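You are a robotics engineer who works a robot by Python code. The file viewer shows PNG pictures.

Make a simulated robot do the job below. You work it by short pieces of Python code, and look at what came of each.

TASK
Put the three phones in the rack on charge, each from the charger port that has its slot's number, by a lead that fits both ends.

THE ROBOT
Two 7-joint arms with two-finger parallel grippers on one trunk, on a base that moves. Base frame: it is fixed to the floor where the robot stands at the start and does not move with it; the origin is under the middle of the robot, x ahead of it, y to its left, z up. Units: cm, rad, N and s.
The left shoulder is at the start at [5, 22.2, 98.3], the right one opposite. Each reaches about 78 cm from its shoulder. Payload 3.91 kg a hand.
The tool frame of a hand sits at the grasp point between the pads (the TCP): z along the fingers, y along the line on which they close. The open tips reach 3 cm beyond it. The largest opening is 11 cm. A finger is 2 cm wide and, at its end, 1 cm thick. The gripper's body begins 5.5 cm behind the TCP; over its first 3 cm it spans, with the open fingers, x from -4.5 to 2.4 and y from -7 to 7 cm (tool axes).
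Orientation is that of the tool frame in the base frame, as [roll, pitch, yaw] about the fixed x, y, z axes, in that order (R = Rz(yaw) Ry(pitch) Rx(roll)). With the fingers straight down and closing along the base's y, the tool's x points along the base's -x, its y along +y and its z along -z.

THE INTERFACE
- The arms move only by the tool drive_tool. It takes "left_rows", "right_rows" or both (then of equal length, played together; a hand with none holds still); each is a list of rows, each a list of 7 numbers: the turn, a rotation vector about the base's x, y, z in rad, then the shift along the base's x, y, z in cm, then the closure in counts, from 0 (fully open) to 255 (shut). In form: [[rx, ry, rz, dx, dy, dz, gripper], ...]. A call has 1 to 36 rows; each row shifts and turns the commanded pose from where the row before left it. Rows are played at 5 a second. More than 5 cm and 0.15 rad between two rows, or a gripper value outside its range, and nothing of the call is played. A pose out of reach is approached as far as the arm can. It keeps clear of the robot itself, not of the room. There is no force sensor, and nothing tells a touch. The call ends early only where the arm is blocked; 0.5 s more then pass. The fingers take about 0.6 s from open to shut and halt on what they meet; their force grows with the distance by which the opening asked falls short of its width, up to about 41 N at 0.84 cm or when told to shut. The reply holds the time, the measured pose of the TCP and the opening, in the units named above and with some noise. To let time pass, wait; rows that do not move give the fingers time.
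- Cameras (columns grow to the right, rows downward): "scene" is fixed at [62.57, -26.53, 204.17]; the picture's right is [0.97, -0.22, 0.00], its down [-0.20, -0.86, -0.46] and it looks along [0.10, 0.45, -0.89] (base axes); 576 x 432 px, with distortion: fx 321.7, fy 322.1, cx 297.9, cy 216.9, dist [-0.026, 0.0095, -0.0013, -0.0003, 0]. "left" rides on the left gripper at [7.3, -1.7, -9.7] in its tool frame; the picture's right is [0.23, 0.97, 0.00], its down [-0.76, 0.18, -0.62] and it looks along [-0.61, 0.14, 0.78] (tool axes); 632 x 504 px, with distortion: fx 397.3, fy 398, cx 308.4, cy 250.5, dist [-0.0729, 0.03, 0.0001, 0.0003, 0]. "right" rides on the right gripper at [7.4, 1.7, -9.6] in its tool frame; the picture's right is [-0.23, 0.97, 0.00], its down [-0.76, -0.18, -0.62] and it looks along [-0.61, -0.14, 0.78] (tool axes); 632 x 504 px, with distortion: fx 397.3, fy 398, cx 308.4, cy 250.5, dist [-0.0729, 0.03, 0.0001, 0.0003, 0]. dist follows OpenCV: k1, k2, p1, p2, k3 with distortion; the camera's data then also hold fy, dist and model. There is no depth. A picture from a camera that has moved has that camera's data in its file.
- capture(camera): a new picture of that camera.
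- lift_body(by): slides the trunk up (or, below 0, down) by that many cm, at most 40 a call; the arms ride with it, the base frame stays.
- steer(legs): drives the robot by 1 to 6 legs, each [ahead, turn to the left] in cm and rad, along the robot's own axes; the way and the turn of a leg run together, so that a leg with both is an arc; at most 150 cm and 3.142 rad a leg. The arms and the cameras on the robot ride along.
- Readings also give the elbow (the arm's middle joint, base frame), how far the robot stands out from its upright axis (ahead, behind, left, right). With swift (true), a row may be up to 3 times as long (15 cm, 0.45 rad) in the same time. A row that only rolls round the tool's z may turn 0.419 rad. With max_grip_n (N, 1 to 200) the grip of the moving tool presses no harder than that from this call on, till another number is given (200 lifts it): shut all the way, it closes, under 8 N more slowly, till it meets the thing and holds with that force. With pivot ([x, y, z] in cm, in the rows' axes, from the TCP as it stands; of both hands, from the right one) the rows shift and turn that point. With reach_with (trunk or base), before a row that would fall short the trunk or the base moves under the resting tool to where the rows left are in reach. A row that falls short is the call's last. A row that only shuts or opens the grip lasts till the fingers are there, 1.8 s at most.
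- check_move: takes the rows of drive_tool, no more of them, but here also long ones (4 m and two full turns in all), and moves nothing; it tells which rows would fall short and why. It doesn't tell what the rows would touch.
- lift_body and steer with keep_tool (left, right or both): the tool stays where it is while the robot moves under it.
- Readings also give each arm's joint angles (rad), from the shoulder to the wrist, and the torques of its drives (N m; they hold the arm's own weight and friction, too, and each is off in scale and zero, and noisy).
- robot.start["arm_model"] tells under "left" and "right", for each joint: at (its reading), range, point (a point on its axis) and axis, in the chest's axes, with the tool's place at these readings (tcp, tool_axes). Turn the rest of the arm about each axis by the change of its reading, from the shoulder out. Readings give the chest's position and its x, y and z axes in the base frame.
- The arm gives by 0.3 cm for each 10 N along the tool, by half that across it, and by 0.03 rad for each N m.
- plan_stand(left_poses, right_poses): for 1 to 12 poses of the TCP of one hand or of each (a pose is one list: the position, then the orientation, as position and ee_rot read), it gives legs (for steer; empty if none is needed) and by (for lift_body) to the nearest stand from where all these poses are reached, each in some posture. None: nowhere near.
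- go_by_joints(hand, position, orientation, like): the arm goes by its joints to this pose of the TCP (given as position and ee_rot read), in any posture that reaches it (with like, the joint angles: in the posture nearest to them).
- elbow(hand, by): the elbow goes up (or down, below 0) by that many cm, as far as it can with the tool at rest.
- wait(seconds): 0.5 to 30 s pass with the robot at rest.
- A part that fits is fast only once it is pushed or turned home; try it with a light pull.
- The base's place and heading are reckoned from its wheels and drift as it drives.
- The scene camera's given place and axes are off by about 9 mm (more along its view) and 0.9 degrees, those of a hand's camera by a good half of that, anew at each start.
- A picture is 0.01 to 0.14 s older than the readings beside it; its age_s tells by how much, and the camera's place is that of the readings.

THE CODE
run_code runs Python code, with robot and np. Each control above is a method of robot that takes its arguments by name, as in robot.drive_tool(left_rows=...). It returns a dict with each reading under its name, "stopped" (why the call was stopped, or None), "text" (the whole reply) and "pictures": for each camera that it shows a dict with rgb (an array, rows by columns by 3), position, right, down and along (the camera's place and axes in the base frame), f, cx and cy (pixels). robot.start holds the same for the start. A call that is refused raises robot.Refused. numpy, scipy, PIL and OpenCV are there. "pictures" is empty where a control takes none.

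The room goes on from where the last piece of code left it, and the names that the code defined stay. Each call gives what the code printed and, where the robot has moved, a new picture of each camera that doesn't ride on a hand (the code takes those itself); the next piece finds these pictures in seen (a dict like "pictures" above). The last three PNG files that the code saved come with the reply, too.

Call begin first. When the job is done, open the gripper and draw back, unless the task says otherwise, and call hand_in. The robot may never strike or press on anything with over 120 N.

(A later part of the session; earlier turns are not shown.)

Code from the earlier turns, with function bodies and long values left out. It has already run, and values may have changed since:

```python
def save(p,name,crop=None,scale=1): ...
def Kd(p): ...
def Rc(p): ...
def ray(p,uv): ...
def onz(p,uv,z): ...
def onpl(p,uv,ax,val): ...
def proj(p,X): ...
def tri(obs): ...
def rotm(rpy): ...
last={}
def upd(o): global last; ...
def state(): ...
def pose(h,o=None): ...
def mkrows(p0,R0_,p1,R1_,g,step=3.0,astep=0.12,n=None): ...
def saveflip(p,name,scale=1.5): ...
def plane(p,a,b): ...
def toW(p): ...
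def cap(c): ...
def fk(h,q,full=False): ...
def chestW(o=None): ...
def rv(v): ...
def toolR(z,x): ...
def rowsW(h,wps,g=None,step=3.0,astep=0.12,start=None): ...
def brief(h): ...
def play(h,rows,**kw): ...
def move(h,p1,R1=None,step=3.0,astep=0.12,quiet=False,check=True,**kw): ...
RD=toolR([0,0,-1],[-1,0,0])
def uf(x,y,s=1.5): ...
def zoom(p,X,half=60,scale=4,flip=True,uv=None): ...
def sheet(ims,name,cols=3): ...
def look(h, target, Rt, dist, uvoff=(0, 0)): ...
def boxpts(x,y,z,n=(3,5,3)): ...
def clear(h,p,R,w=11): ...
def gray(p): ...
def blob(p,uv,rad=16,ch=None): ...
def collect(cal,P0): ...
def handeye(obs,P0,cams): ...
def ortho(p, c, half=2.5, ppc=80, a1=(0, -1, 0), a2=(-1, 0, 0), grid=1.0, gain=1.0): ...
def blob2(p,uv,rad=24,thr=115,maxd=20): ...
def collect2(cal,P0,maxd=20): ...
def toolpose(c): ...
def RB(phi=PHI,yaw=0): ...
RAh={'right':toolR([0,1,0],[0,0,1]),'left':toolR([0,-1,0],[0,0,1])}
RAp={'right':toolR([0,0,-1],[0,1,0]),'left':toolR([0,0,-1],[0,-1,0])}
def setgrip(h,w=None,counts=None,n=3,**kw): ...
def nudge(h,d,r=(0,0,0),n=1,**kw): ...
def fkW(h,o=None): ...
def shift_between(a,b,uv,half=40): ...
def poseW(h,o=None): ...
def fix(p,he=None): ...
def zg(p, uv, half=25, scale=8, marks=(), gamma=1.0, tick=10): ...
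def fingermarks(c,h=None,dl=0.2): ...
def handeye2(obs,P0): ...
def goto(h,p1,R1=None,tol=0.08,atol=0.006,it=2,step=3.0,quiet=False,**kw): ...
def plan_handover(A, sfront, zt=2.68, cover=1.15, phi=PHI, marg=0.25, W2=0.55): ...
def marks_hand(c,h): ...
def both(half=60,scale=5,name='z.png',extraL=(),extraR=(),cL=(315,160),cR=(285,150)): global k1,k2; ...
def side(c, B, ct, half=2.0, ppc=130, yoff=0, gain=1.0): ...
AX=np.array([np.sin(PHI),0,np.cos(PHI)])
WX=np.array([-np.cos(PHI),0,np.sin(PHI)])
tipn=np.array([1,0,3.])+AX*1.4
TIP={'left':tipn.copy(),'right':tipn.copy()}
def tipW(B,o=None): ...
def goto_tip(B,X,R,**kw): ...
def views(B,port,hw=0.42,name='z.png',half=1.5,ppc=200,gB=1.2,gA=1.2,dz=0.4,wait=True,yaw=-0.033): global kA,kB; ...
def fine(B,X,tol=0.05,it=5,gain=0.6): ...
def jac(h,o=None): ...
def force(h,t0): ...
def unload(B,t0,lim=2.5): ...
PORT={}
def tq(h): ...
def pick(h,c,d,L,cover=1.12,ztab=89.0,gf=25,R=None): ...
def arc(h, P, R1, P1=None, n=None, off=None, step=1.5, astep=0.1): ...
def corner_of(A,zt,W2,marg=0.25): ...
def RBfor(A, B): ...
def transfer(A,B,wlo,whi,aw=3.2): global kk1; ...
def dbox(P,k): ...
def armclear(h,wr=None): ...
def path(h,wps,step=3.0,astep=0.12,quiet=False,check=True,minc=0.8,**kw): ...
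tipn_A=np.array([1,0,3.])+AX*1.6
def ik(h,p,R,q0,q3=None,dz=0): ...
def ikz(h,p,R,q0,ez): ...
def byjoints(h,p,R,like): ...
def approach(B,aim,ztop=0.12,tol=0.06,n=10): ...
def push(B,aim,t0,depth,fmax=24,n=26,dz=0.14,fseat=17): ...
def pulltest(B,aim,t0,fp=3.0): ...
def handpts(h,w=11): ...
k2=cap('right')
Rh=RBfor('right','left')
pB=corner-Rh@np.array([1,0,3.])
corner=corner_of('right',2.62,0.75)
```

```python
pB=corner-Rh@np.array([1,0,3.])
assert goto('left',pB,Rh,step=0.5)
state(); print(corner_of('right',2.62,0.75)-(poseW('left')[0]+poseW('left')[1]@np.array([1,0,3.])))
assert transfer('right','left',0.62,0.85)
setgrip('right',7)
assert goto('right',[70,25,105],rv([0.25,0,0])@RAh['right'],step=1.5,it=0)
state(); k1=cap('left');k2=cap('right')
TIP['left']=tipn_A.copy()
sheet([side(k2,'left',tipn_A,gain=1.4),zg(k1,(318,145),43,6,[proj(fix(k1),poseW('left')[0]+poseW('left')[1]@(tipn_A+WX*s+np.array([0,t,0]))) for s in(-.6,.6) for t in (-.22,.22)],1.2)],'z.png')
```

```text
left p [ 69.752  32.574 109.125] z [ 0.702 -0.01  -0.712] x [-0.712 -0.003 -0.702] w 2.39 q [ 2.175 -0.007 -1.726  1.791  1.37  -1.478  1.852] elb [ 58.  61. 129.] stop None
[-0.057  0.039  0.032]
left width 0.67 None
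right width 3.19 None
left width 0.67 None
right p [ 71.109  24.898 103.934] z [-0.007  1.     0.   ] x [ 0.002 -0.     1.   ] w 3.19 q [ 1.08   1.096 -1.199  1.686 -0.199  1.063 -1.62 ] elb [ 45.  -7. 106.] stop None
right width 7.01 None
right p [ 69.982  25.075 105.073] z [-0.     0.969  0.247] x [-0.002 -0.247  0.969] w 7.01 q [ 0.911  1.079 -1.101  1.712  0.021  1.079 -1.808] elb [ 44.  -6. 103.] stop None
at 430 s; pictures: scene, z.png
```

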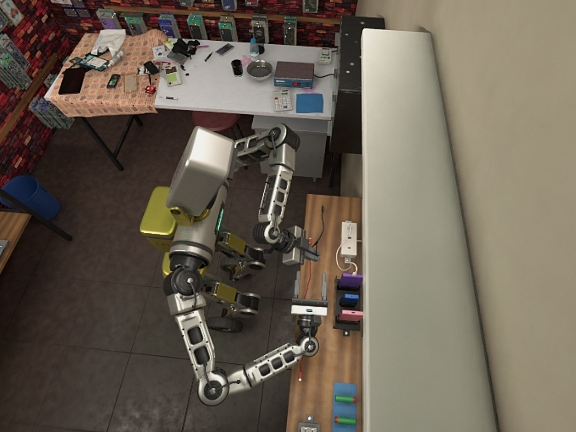

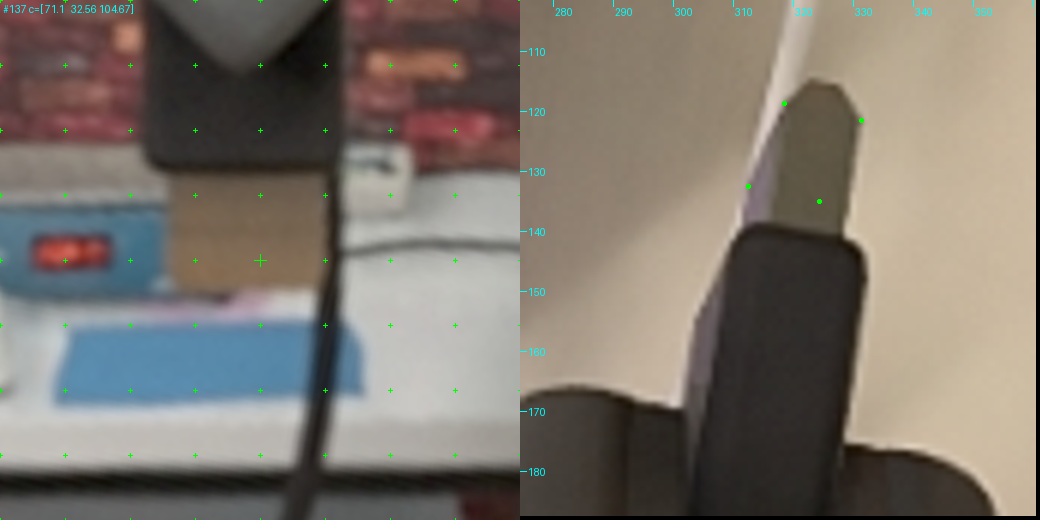

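```python
TIP['left']=tipn_A+AX*0.17+WX*0.0
Rb=RB(yaw=-0.02); PORT['p2']=np.array([84.53,48.16,89.6]); PORT['p3']=np.array([84.45,43.95,89.6])
assert goto_tip('left',[76,46,103],Rb,step=1.5,it=0)
assert goto_tip('left',[85,48.2,99],Rb,step=1.2,it=0)
setgrip('right',5.5)
RoR=rv([0,0,-0.55])@RAh['right']
assert path('right',[([69,31,102],RoR),([71,33,95],RoR),([73.5,36.5,93.5],RoR)],step=1.5,astep=0.1); print(armclear('right'))
state(); k1=cap('left');k2=cap('right'); saveflip(k1,'l.png',1.3); save(k2,'r.png',None,1.3)
```

```text
left p [ 74.555  45.982 107.524] z [ 0.706 -0.018 -0.708] x [-0.708  0.017 -0.706] w 0.67 q [ 2.155  0.454 -1.857  2.068  1.227 -1.346  1.691] elb [ 58.  75. 127.] stop None
left p [ 83.592  48.26  103.729] z [ 0.707 -0.01  -0.707] x [-0.707  0.009 -0.707] w 0.67 q [ 2.009  0.463 -1.944  1.799  1.11  -1.173  1.513] elb [ 60.  75. 123.] stop None
right width 5.51 None
right p [73.534 36.454 93.525] z [0.521 0.853 0.001] x [-0.    -0.001  1.   ] w 5.51 q [ 0.656  0.84  -1.107  1.939 -0.131  0.101 -2.068] elb [45. -2. 96.] stop None
arm near {'bench': 1.9}
{'cabinet': 50.5, 'wall': 19.7, 'shelf': 52.2, 'bench': 1.9, 'purple': 12.4, 'pink': 10.5, 'rack': 8.9}
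at 440 s; pictures: scene, l.png, r.png
```

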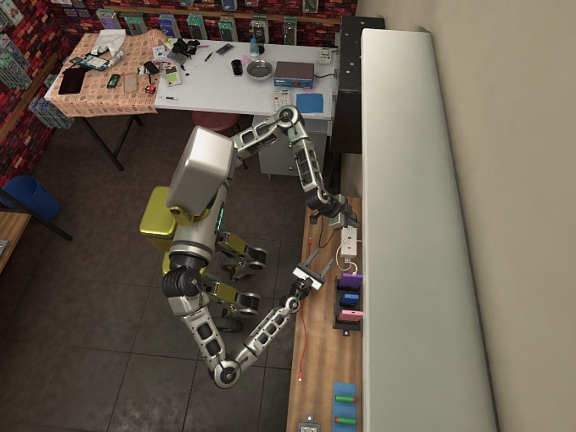

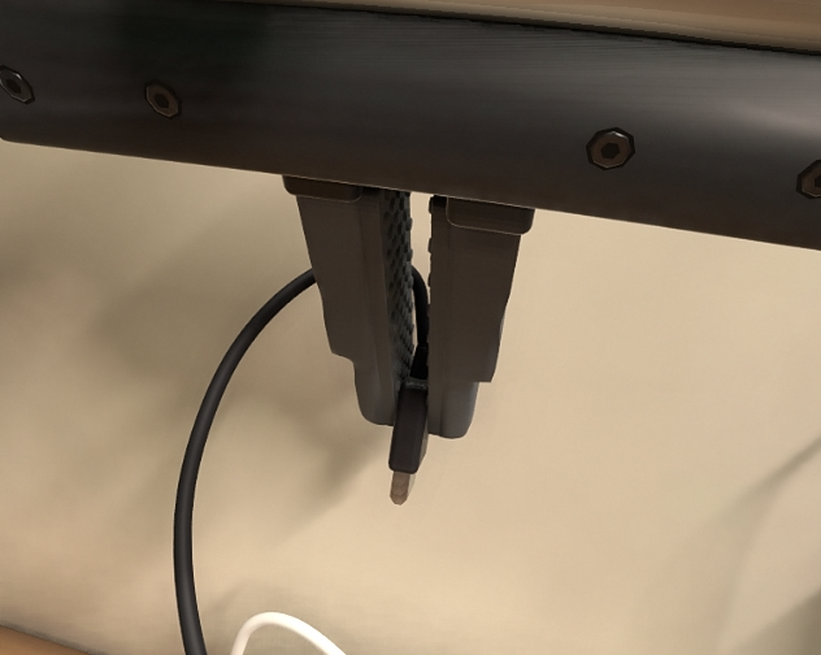

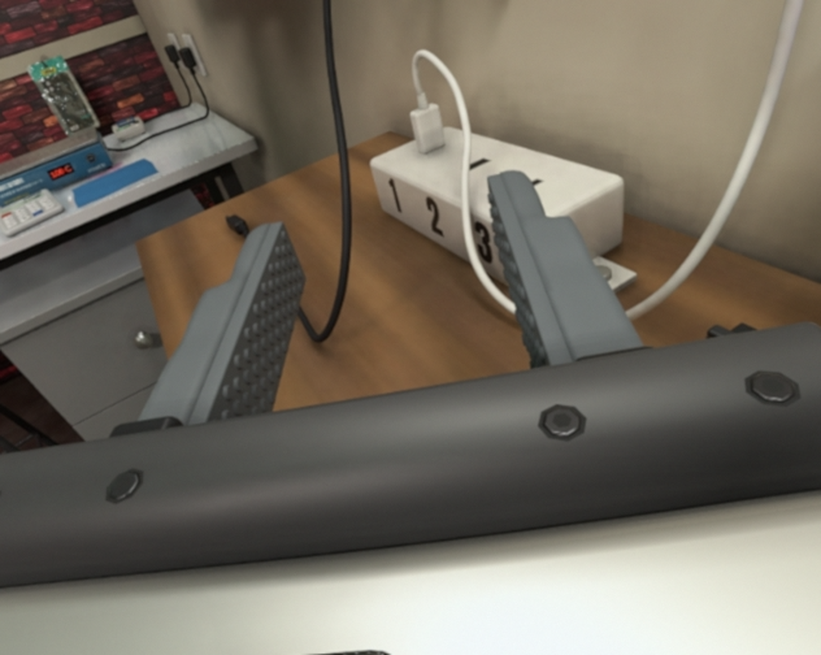

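```python
setgrip('right',7)
assert goto_tip('left',[85.3,48.2,93.5],Rb,step=1.0,it=0)
state(); k1=cap('left');k2=cap('right')
assert goto_tip('left',[84.6,48.16,90.6],Rb,step=0.7)
state(); k3=cap('left');k4=cap('right')
sheet([zg(k1,(330,120),110,3),zg(k2,(360,100),70,5).resize((660,660)),zg(k3,(330,120),110,3),zg(k4,(360,100),70,5).resize((660,660))],'y.png',2)
```

```text
right width 7.04 None
left p [83.925 48.312 97.743] z [ 0.712 -0.015 -0.702] x [-0.702  0.016 -0.712] w 0.67 q [ 1.915  0.442 -2.032  1.806  0.955 -1.105  1.628] elb [ 61.  74. 121.] stop None
left p [83.15  48.221 95.112] z [ 0.707 -0.011 -0.707] x [-0.707  0.009 -0.707] w 0.67 q [ 1.859  0.436 -2.044  1.824  0.888 -1.117  1.689] elb [ 61.  74. 120.] stop None
at 446 s; pictures: scene, y.png
```

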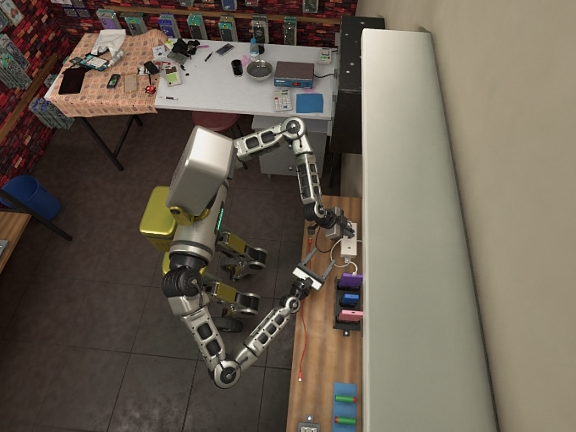

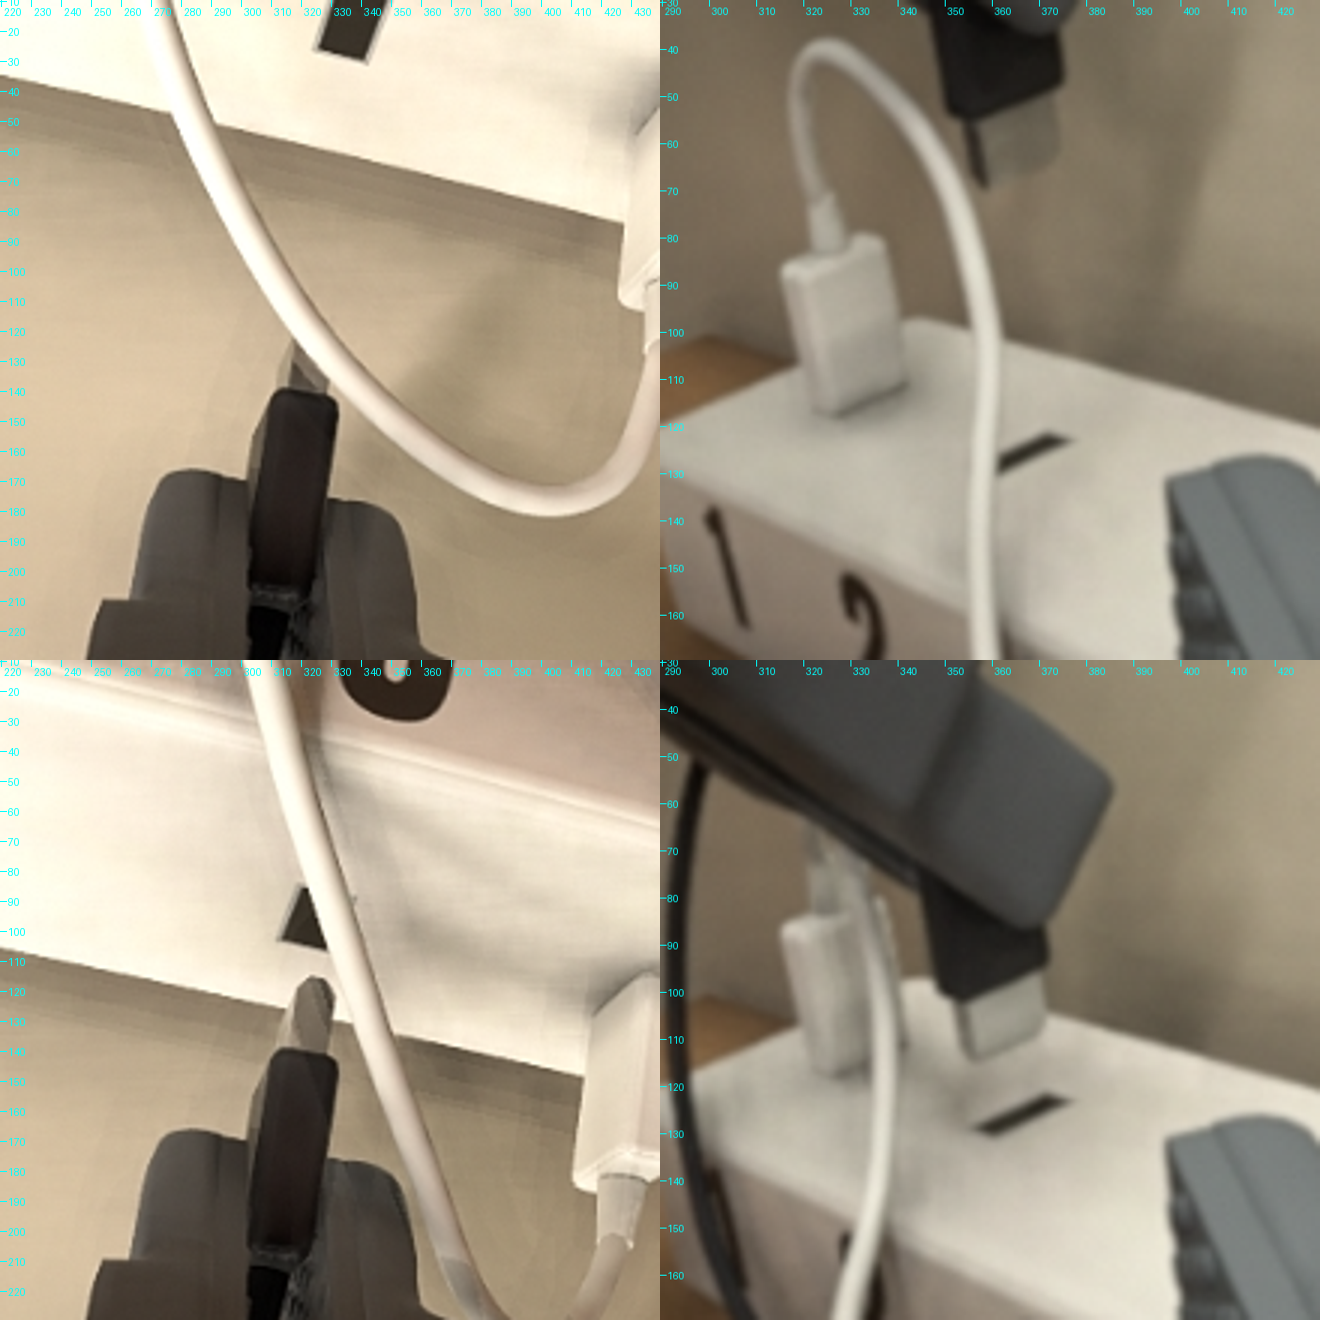

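```python
views('left',PORT['p2'],hw=0.6,yaw=-0.02,gB=0.8,gA=1.0); print(fix(kA)['position'],fix(kB)['position'])
```

```text
tip-port [0.116 0.076 1.012] tq [12.23  0.65  5.61 -1.51 -0.53 -0.06 -0.01]
[ 70.009  27.033 100.056] [71.634 46.798 96.552]
at 447 s; pictures: scene, z.png
```

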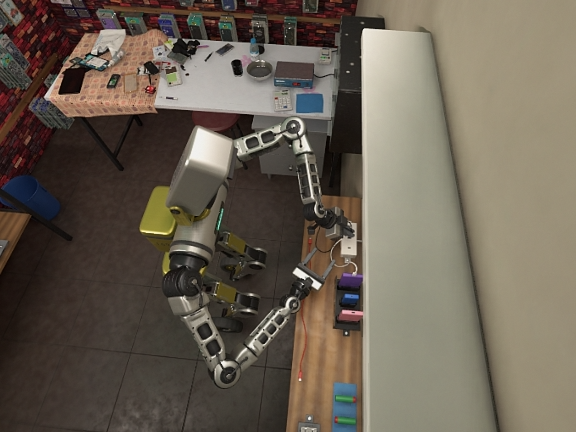

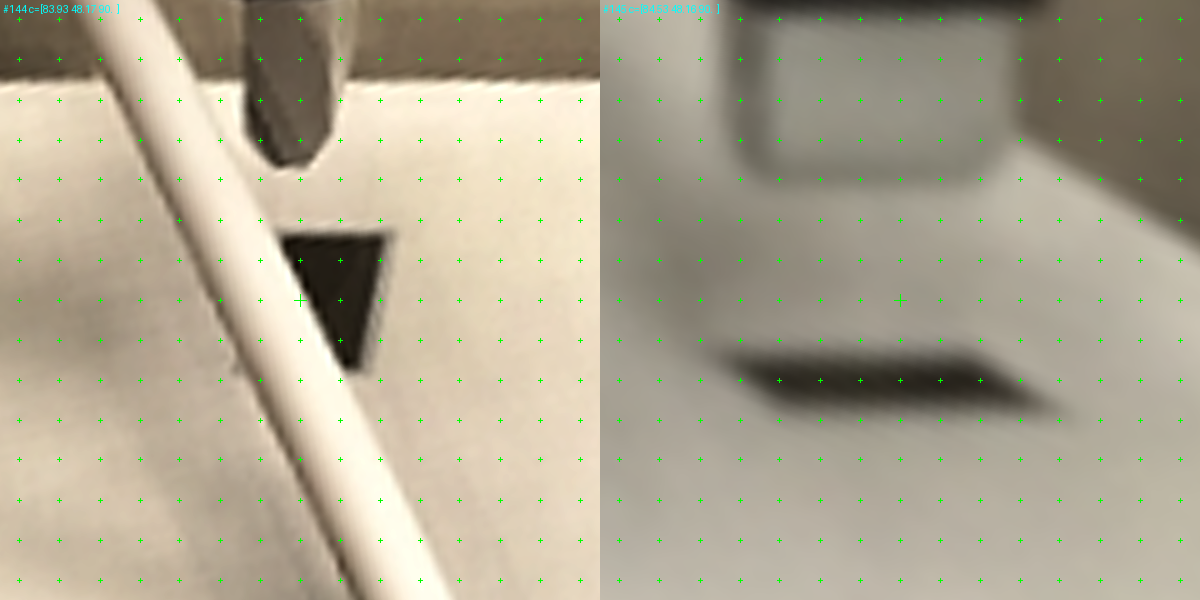

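```python
aim=tipW('left')+np.array([0.03,-0.07,-0.99]); print(aim)
nudge('left',(0.02,-0.05,-0.45),n=3)
t0=approach('left',aim)
views('left',PORT['p2'],hw=0.6,yaw=-0.02,gB=0.8,gA=1.0)
```

```text
[84.676 48.166 89.622]
[-0.153  0.015  0.445]
[-0.069 -0.145  0.346]
[0.073 0.048 0.395]
[0.071 0.104 0.213]
[0.051 0.016 0.181]
[-0.087 -0.039 -0.036]
[-0.077 -0.103  0.032]
[-0.016  0.026  0.035]
tip-port [0.1   0.003 0.027] tq [12.4   2.03  4.86 -2.08 -0.56 -0.59 -0.05]
at 452 s; pictures: scene, z.png
```

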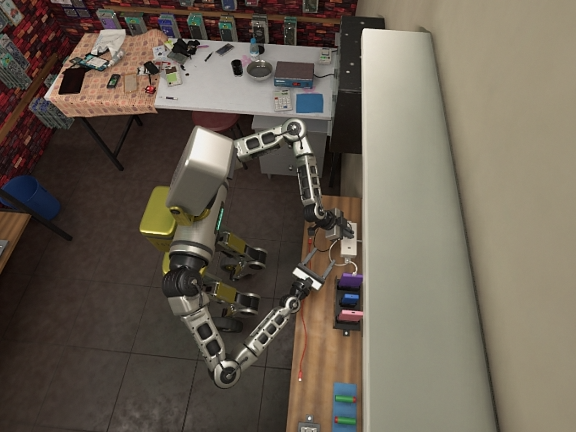

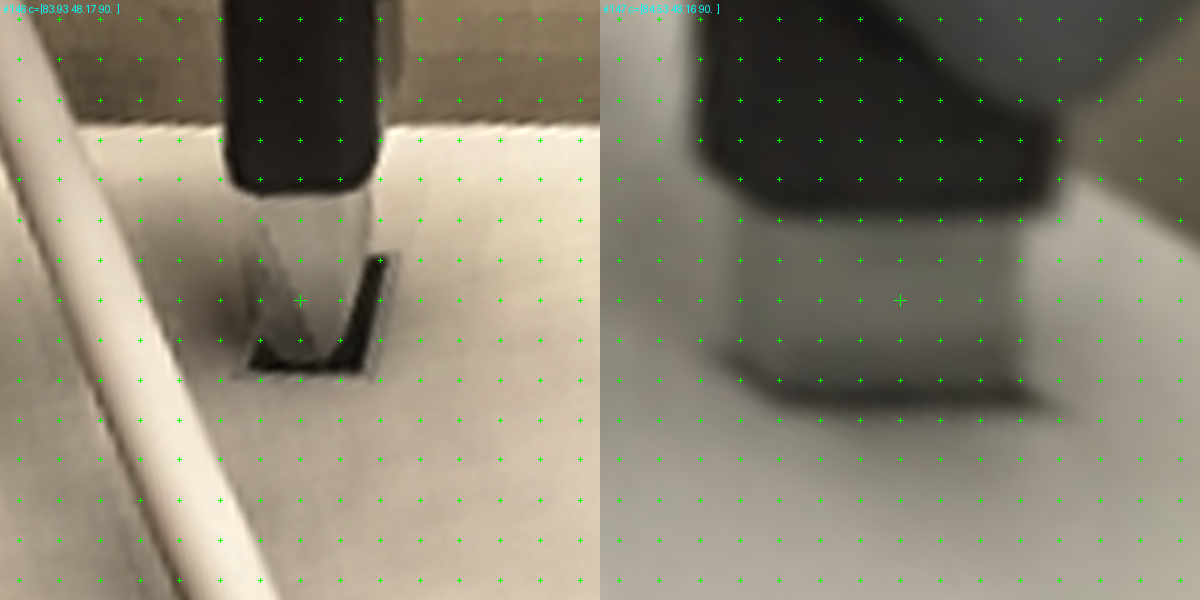

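```python
print(t0,force('left',t0))
push('left',aim,t0,0.9)
views('left',PORT['p2'],hw=0.6,yaw=-0.02,gB=0.8,gA=1.0)
sheet([zg(kB,(350,150),110,3),zg(kA,(350,100),70,5).resize((660,660))],'y.png',2)
```

```text
[11.966  0.689  5.344 -1.689 -0.494 -0.184 -0.015] [-0.221 -1.86  -0.463]
[ 0.001 -0.02  -0.046] F [-1.5 -1.6  1.4] 0.67
[ 0.052  0.012 -0.103] F [-0.6 -1.6  2. ] 0.67
[ 0.023  0.063 -0.303] F [-0.4 -1.7  2.9] 0.67
[ 0.08   0.046 -0.245] F [-0.6 -1.5  3.8] 0.67
[-0.02  -0.027 -0.327] F [-0.4 -1.3  5.6] 0.67
[ 0.001 -0.084 -0.352] F [-2.  -1.   7.2] 0.67
[-0.032 -0.076 -0.476] F [-0.2 -1.   6.8] 0.67
[-0.038 -0.092 -0.438] F [-2.6 -0.5  9.2] 0.67
[-0.124 -0.064 -0.551] F [-0.3 -0.7  9.7] 0.67
[-0.116 -0.085 -0.808] F [-1.5 -0.8  8.7] 0.67
[-0.099 -0.04  -0.945] F [-0.4 -1.2  7.9] 0.67
[-0.05  -0.061 -0.865] F [-1.5 -0.9 10.2] 0.67
[-0.094 -0.047 -0.96 ] F [-1.9 -0.4 13. ] 0.67
[-0.104 -0.047 -0.913] F [-2.2 -0.  14.8] 0.67
[-0.127 -0.045 -0.978] F [-2.4  0.2 16.3] 0.67
[-0.077 -0.015 -1.04 ] F [-1.3  0.5 19.4] 0.67
tip-port [ 0.101 -0.017 -0.986] tq [ 2.56 -0.24 -1.46  0.92  1.85  0.37  0.01]
at 460 s; pictures: scene, z.png, y.png
```

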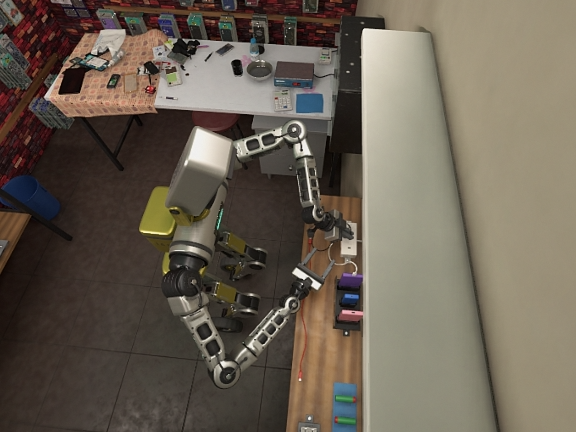

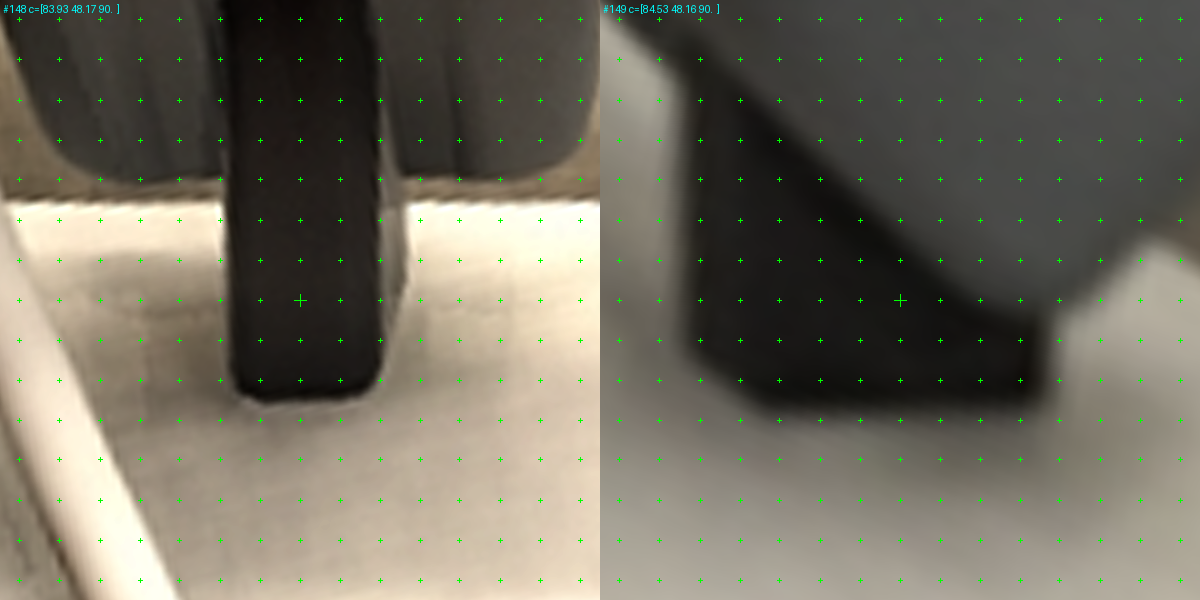

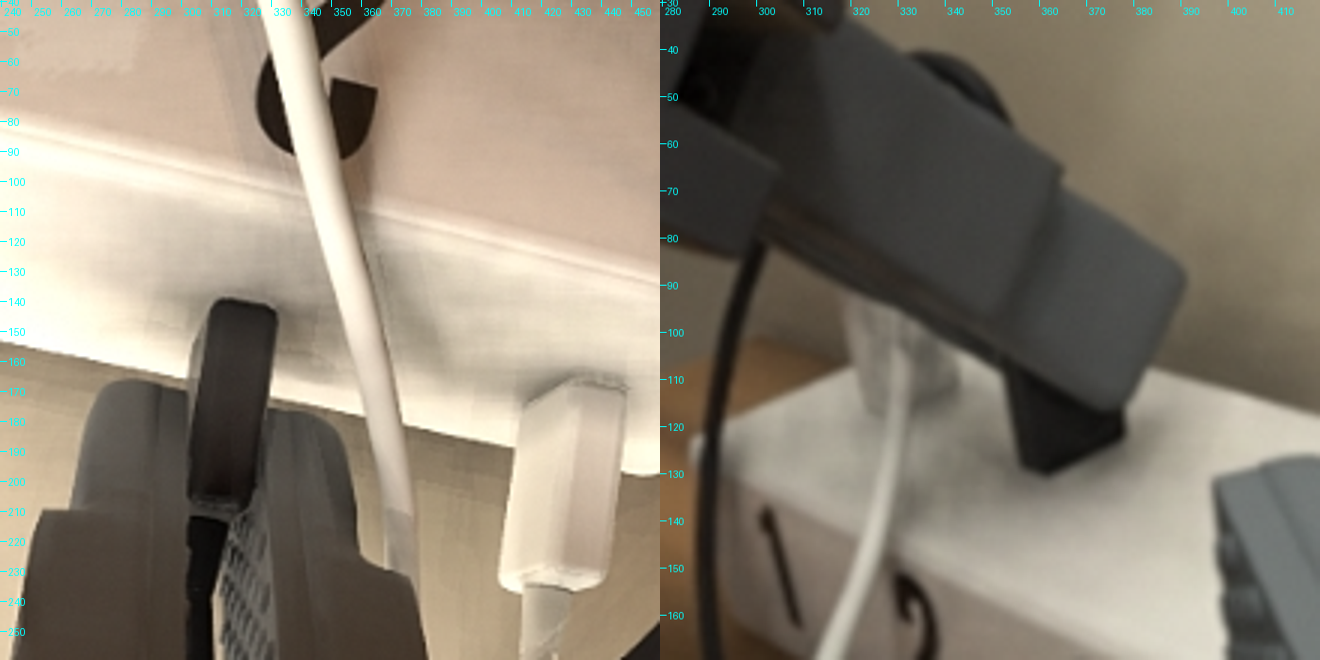

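```python
t1=np.array([12.23,0.65,5.61,-1.51,-0.53,-0.06,-0.01])
pulltest('left',aim,t1)
setgrip('left',1.9)
p,R=poseW('left'); goto('left',p+np.array([-2.5,0,2.5]),step=0.8,it=0)
state(); k1=cap('left');k2=cap('right')
goto('left',p+np.array([-6,0,8]),step=1.2,it=0)
state(); k3=cap('left');k4=cap('right'); 
sheet([zg(k1,(350,130),110,3),zg(k2,(350,100),70,5).resize((660,660))],'y.png',2); save(k4,'r.png',None,1.3)
```

```text
unloaded 5 [ 3.6 -2.9  1.9] [84.573 48.163 88.66 ]
pull [-0.087 -0.055 -0.878] [ 3.3 -3.1 -0.8]
pull [-0.057 -0.001 -0.891] [ 4.3 -3.5 -3.1]
repush [-0.171 -0.122 -0.916] [-0.  -0.7 15.3]
unloaded 3 [ 2.8 -2.5  2.3] [84.593 48.015 88.759]
left width 1.88 None
left p [80.696 48.246 95.529] z [ 0.705 -0.013 -0.709] x [-0.709  0.01  -0.705] w 1.88 q [ 1.89   0.457 -2.042  1.925  0.888 -1.166  1.74 ] elb [ 61.  74. 120.] stop None
left p [ 76.939  48.367 101.262] z [ 0.706 -0.014 -0.708] x [-0.708  0.008 -0.706] w 1.88 q [ 2.028  0.506 -1.965  2.072  1.031 -1.269  1.731] elb [ 59.  76. 123.] stop None
at 471 s; pictures: scene, y.png, r.png
```

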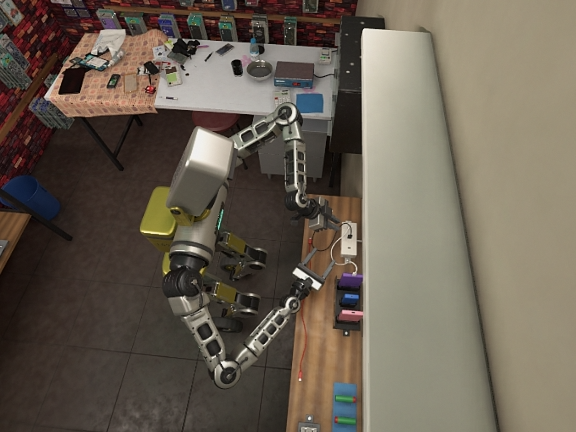

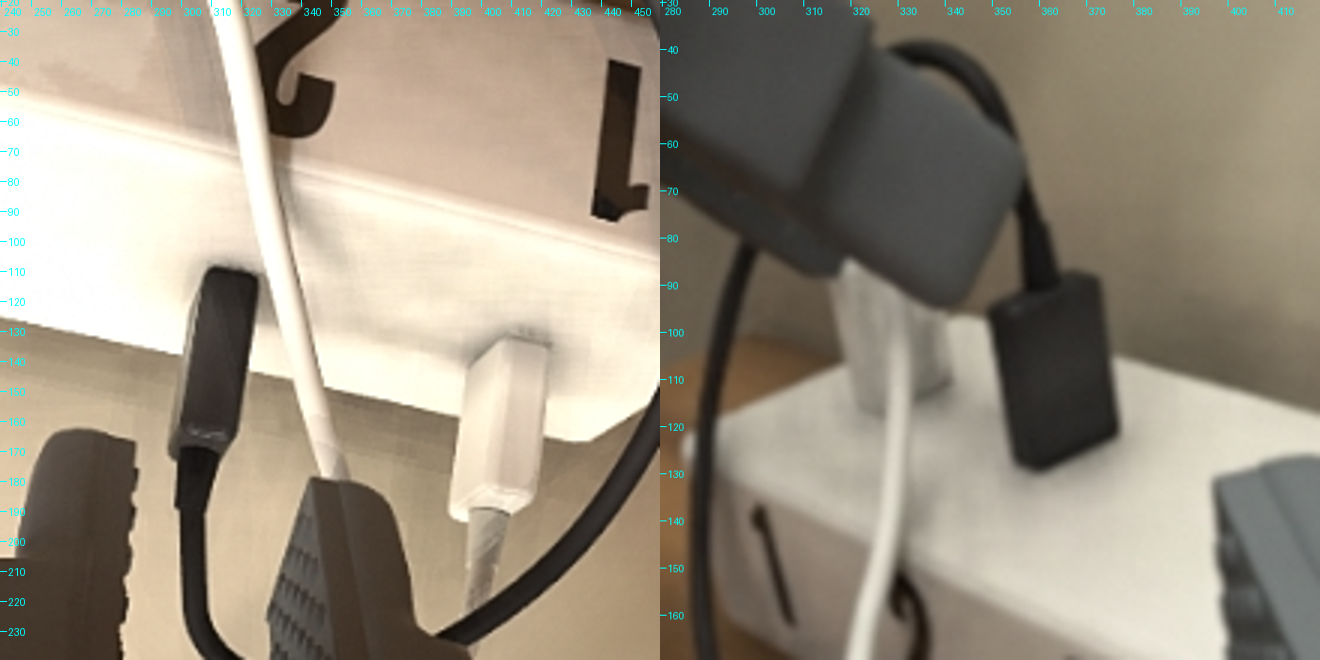

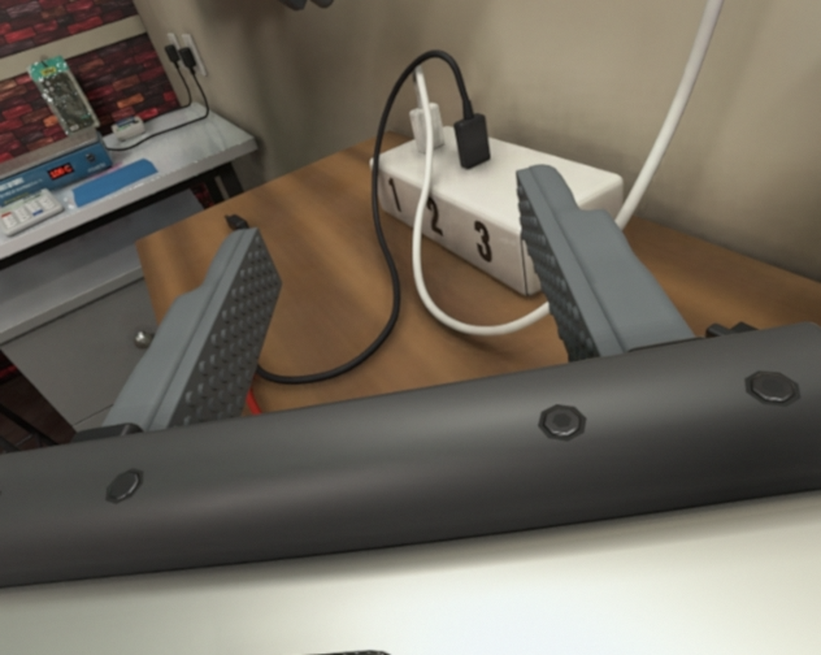

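```python
assert path('right',[([70,31,97],RoR),([67,22,104],RAh['right']),([66,8,104],RAp['right'])],step=2,astep=0.1)
assert path('left',[([68,50,106],RB()),([64,52,105],RD)],step=2,astep=0.1)
setgrip('left',11); state(); k1=cap('left'); saveflip(k1,'l.png'); print(armclear('left'))
```

```text
right p [ 65.693   8.197 103.909] z [ 0.004  0.001 -1.   ] x [0.003 1.    0.001] w 7.04 q [ 1.574  1.203 -1.216  1.927 -1.442  1.901 -0.86 ] elb [ 44.  -8. 113.] stop None
left p [ 64.051  51.85  105.108] z [ 0.005  0.001 -1.   ] x [-1.     0.007 -0.005] w 1.88 q [ 2.091  0.651 -1.733  2.026  2.004 -1.538  1.365] elb [ 56.  80. 124.] stop None
left width 11.0 None
{'cabinet': 8.3, 'wall': 19.3, 'shelf': 24.6, 'bench': 32.2, 'purple': 29.1, 'pink': 37.9, 'rack': 34.5}
at 482 s; pictures: scene, l.png
```

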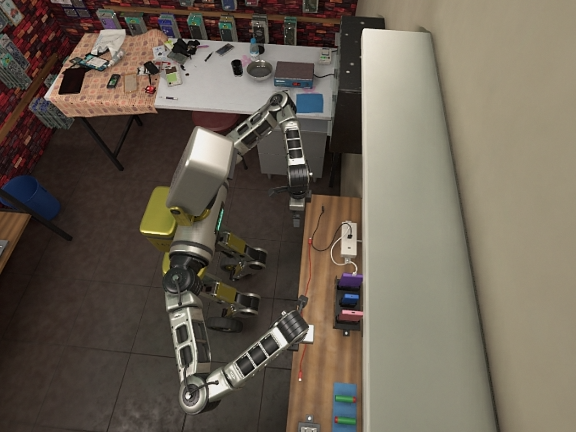

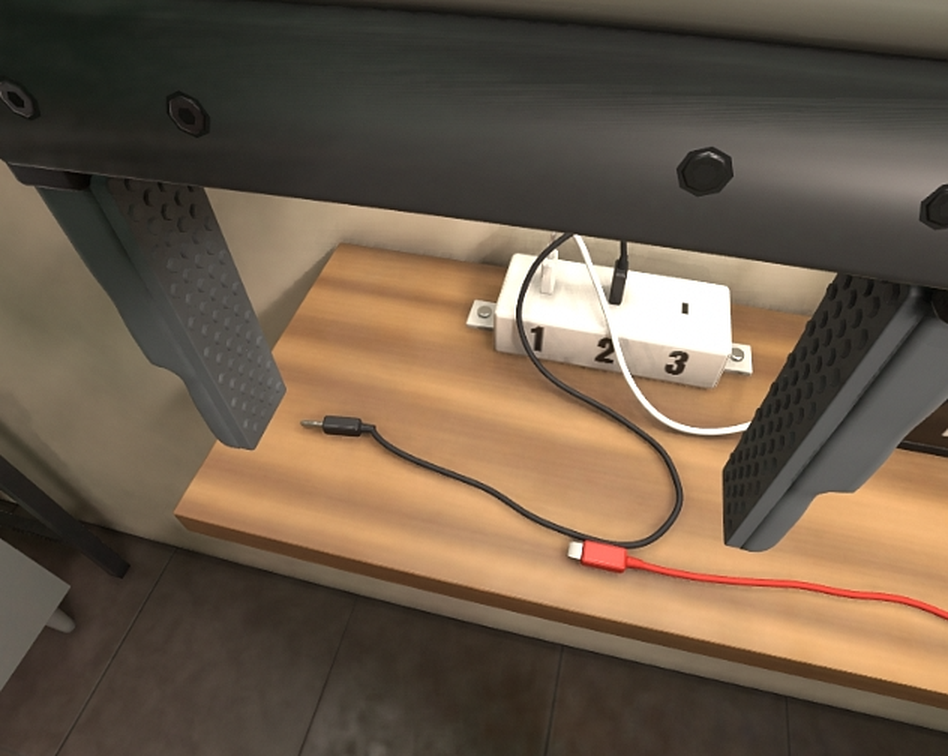

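```python
setgrip('right',2.8)
assert goto('right',[68.3,-2.5,93],RAp['right'],step=2,it=0)
state(); n2=cap('right'); save(n2,'r.png',None,1.3)
X=np.array([68.5,-1.3,86.65])
sheet([ortho(n2,X,3,80)],'z.png')
```

```text
right width 2.84 None
right p [68.111 -2.599 92.974] z [ 0.001 -0.002 -1.   ] x [ 0.003  1.    -0.002] w 2.84 q [ 1.377  1.339 -1.346  1.682 -1.613  1.611 -1.269] elb [ 40.  -9. 111.] stop None
at 487 s; pictures: scene, r.png, z.png
```

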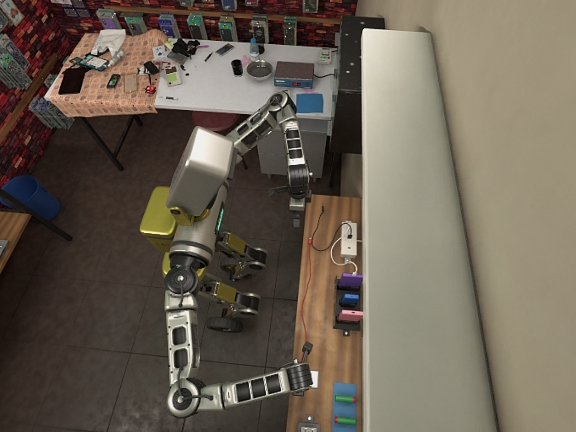

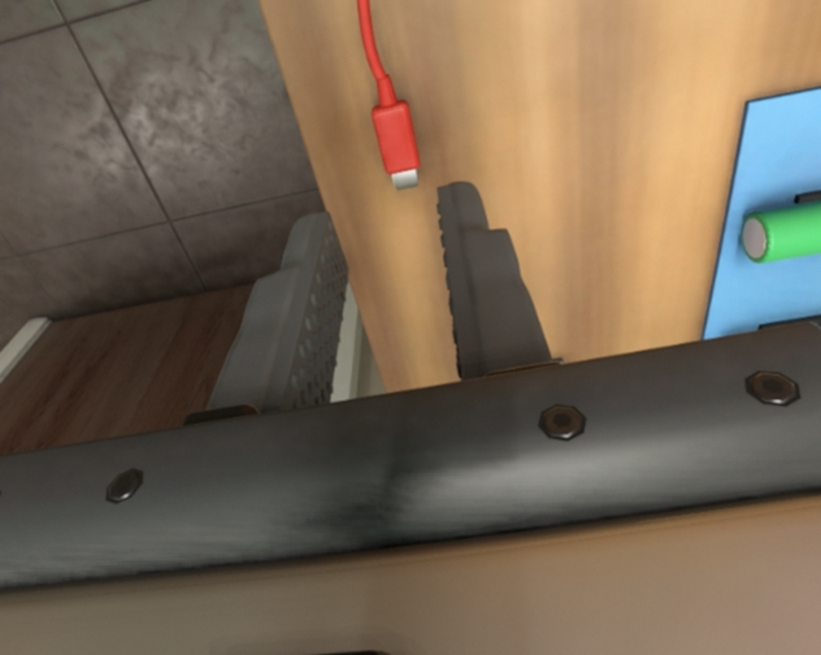

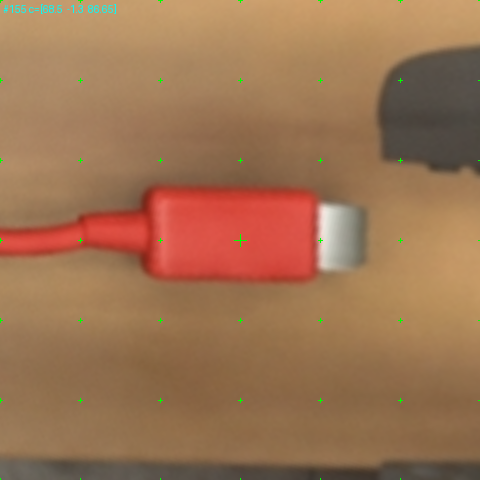

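```python
pick('right',(68.56,-1.24),(-0.02,-1),2.2,cover=1.15)
```

```text
right p [68.518 -2.334 89.602] z [ 0.    -0.003 -1.   ] x [ 0.019  1.    -0.003] w 2.84 q [ 1.333  1.316 -1.407  1.665 -1.639  1.511 -1.244] elb [ 40.  -9. 110.] stop None
[68.656 -2.231 89.54 ] [-0.2 -0.   0.2]
[68.551 -2.208 89.385] [-0.3 -0.1  0.4]
[68.503 -2.272 89.242] [-0.3 -0.   0.6]
[68.582 -2.084 89.203] [-0.4 -0.1  0.7]
[68.553 -2.195 89.06 ] [-0.2  0.   0.3]
[68.525 -2.179 88.994] [-0.2 -0.   1.6]
right width 1.13 None
[68.543 -2.203 89.473] 1.13
[68.495 -2.09  90.043] 1.13
at 497 s; pictures: scene, z.png
```

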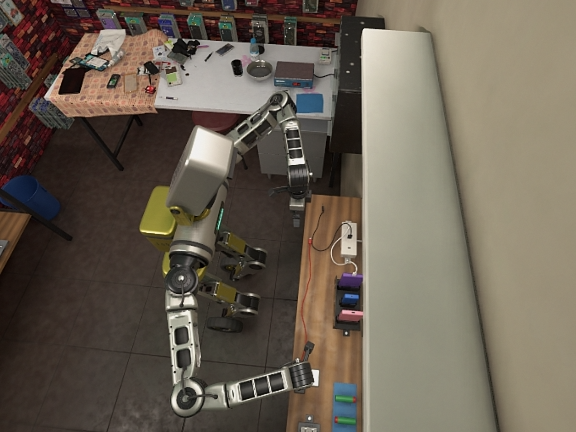

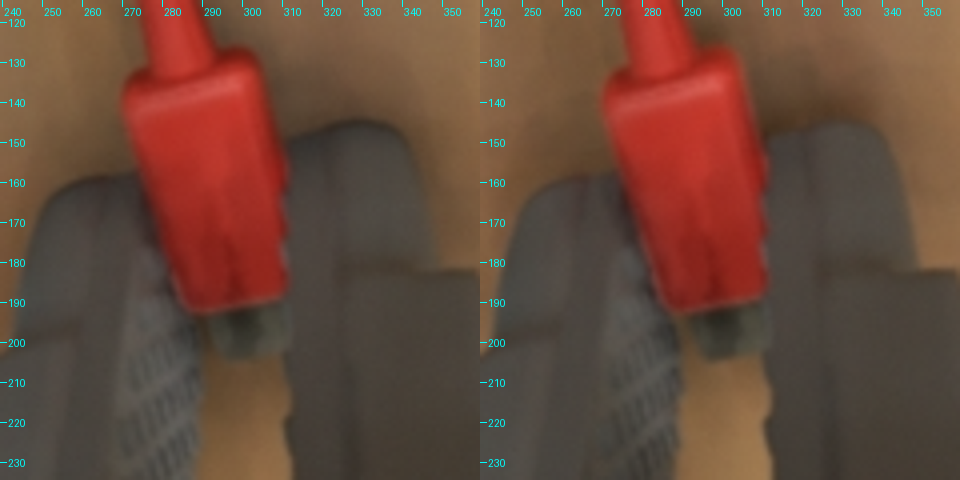

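```python
R0=poseW('right')[1]
assert goto('right',[70.5,-1,95],R0,step=0.9,it=0,quiet=True)
assert goto('right',[75,5,104],RAp['right'],step=1.2,it=0,quiet=True)
assert goto('right',[75.5,16,109],rv([0.8,0,0])@RAp['right'],step=1.2,it=0,astep=0.1)
assert goto('right',[74,30,108],RAh['right'],step=1.0,astep=0.1)
state(); k2=cap('right'); save(k2,'r.png',None,1.3); k1=cap('left'); saveflip(k1,'l.png',1.3)
```

```text
right p [ 75.433  16.034 108.904] z [-0.002  0.724 -0.69 ] x [0.002 0.69  0.724] w 1.13 q [ 1.443  0.97  -1.042  1.398 -0.972  1.621 -1.051] elb [ 50.  -5. 111.] stop None
right p [ 73.967  30.074 108.072] z [-0.001  1.    -0.004] x [0.002 0.004 1.   ] w 1.13 q [ 0.997  0.871 -0.89   1.655 -0.504  1.012 -1.286] elb [ 49.  -3. 102.] stop None
at 509 s; pictures: scene, r.png, l.png
```

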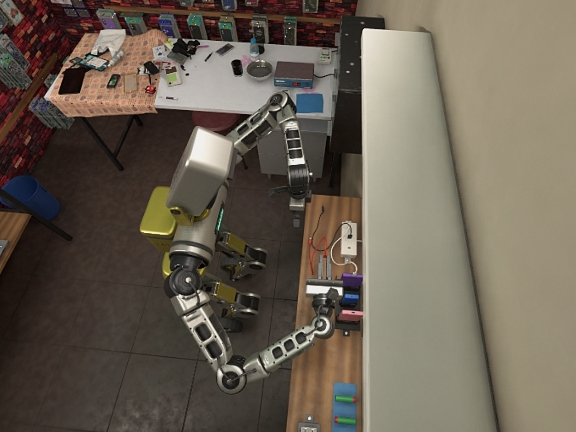

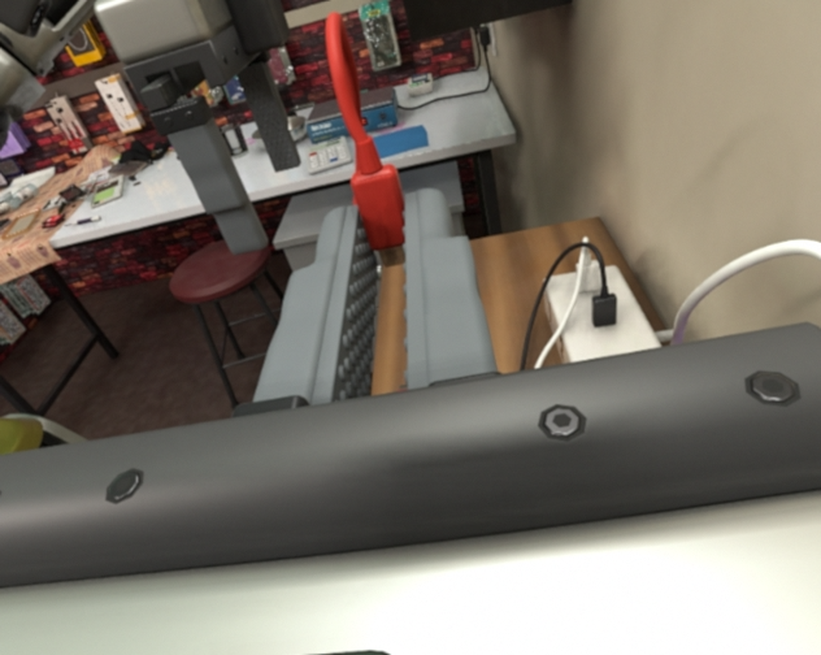

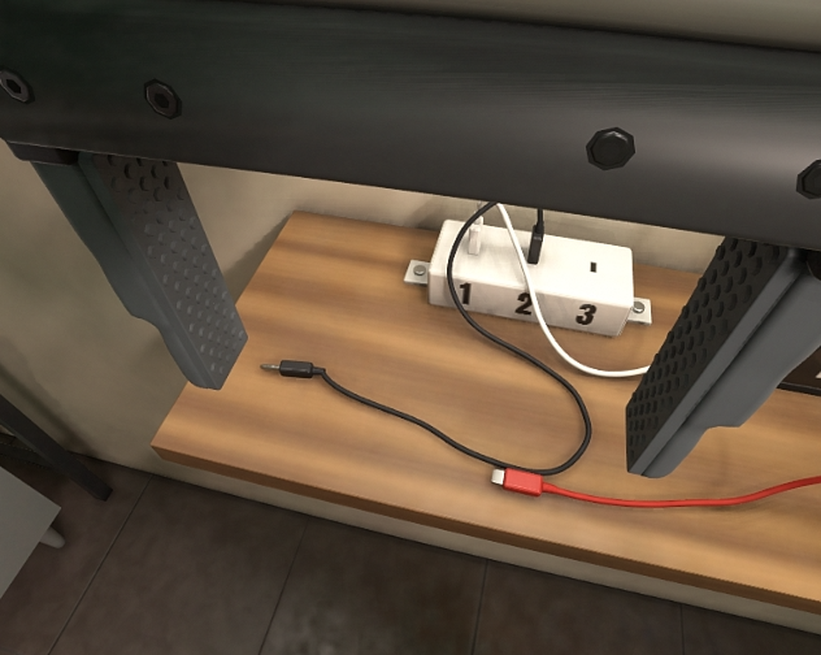

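```python
setgrip('left',2.2)
assert path('left',[([64,47,114],RB())],step=2,astep=0.1)
corner=corner_of('right',2.68,0.56); Rh=RBfor('right','left'); pB=corner-Rh@np.array([1,0,3.]); print(corner,pB)
assert goto('left',pB-Rh[:,2]*6,Rh,step=2,it=0)
assert goto('left',pB-Rh[:,2]*2,Rh,step=1)
corner=corner_of('right',2.68,0.56)
both(70,5,extraL=[corner],extraR=[corner],cL=(310,150),cR=(270,130),)
```

```text
left width 2.23 None
left p [ 63.875  47.111 114.062] z [ 0.705 -0.006 -0.709] x [-0.709 -0.005 -0.705] w 2.23 q [ 2.402  0.489 -1.658  2.279  1.566 -1.515  1.82 ] elb [ 53.  75. 132.] stop None
[ 73.95   32.751 108.73 ] [ 72.544  32.762 111.563]
left p [ 68.272  32.627 115.884] z [ 0.703 -0.004 -0.711] x [-0.711 -0.005 -0.703] w 2.23 q [ 2.346  0.009 -1.67   1.716  1.555 -1.496  1.74 ] elb [ 55.  61. 133.] stop None
left p [ 71.167  32.779 113.063] z [ 0.703 -0.003 -0.711] x [-0.711 -0.004 -0.703] w 2.23 q [ 2.286  0.007 -1.747  1.698  1.487 -1.428  1.735] elb [ 56.  62. 132.] stop None
at 517 s; pictures: scene, z.png
```

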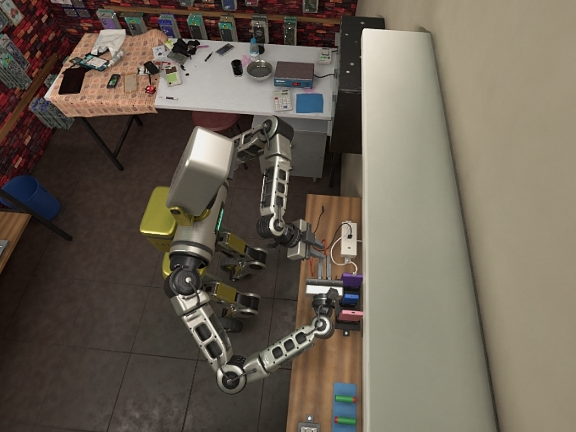

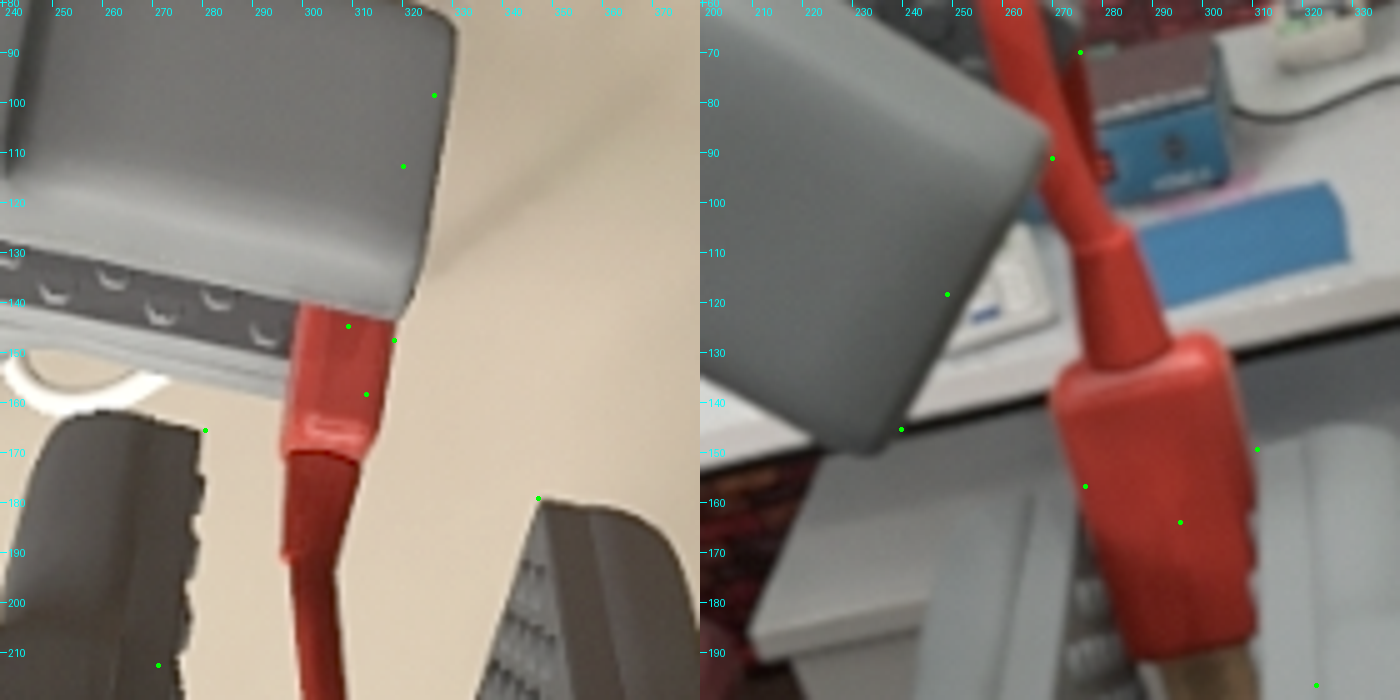

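```python
corner=corner_of('right',2.68,0.56,marg=0.17); pB=corner-Rh@np.array([1,0,3.])
assert goto('left',pB,Rh,step=0.5)
state(); print(corner_of('right',2.68,0.56,marg=0.17)-(poseW('left')[0]+poseW('left')[1]@np.array([1,0,3.])))
setgrip('left',counts=255,n=10,max_grip_n=20); state()
assert 0.45<last['left_gripper_width']<0.7
setgrip('right',3.2); setgrip('left',counts=255,n=3,max_grip_n=200)
p,R=poseW('right'); assert goto('right',p+np.array([0,-1.5,-0.7]),R,step=1,it=0)
assert goto('right',p+np.array([-2,-5,-0.7]),R,step=1,it=0)
setgrip('right',7)
assert goto('right',[72.5,25,107.5],rv([0.25,0,0])@RAh['right'],step=1.5,it=0)
state(); k1=cap('left');k2=cap('right')
TIP['left']=tipn.copy()
sheet([side(k2,'left',tipn,gain=1.4),zg(k1,(318,145),43,6,[proj(fix(k1),poseW('left')[0]+poseW('left')[1]@(tipn+WX*s+np.array([0,t,0]))) for s in(-.41,.41) for t in (-.12,.12)],1.2)],'z.png')
```

```text
left p [ 72.605  32.541 111.566] z [ 0.704  0.003 -0.71 ] x [-0.71   0.005 -0.704] w 2.23 q [ 2.248 -0.009 -1.78   1.669  1.449 -1.405  1.723] elb [ 57.  61. 130.] stop None
[-0.074 -0.005 -0.025]
left width 0.57 None
right width 3.21 None
left width 0.55 None
right p [ 73.914  28.38  107.368] z [ 0.     1.    -0.004] x [0.003 0.004 1.   ] w 3.21 q [ 0.97   0.894 -0.873  1.634 -0.487  1.052 -1.316] elb [ 49.  -3. 102.] stop None
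right p [ 71.826  24.972 107.208] z [-0.001  1.    -0.004] x [0.002 0.004 1.   ] w 3.21 q [ 0.899  1.005 -0.817  1.684 -0.428  1.105 -1.353] elb [ 46.  -5. 102.] stop None
right width 7.02 None
right p [ 72.472  24.96  107.604] z [-0.003  0.969  0.248] x [-0.002 -0.248  0.969] w 7.02 q [ 0.756  0.911 -0.719  1.625 -0.258  1.119 -1.513] elb [46. -4. 99.] stop None
at 530 s; pictures: scene, z.png
```

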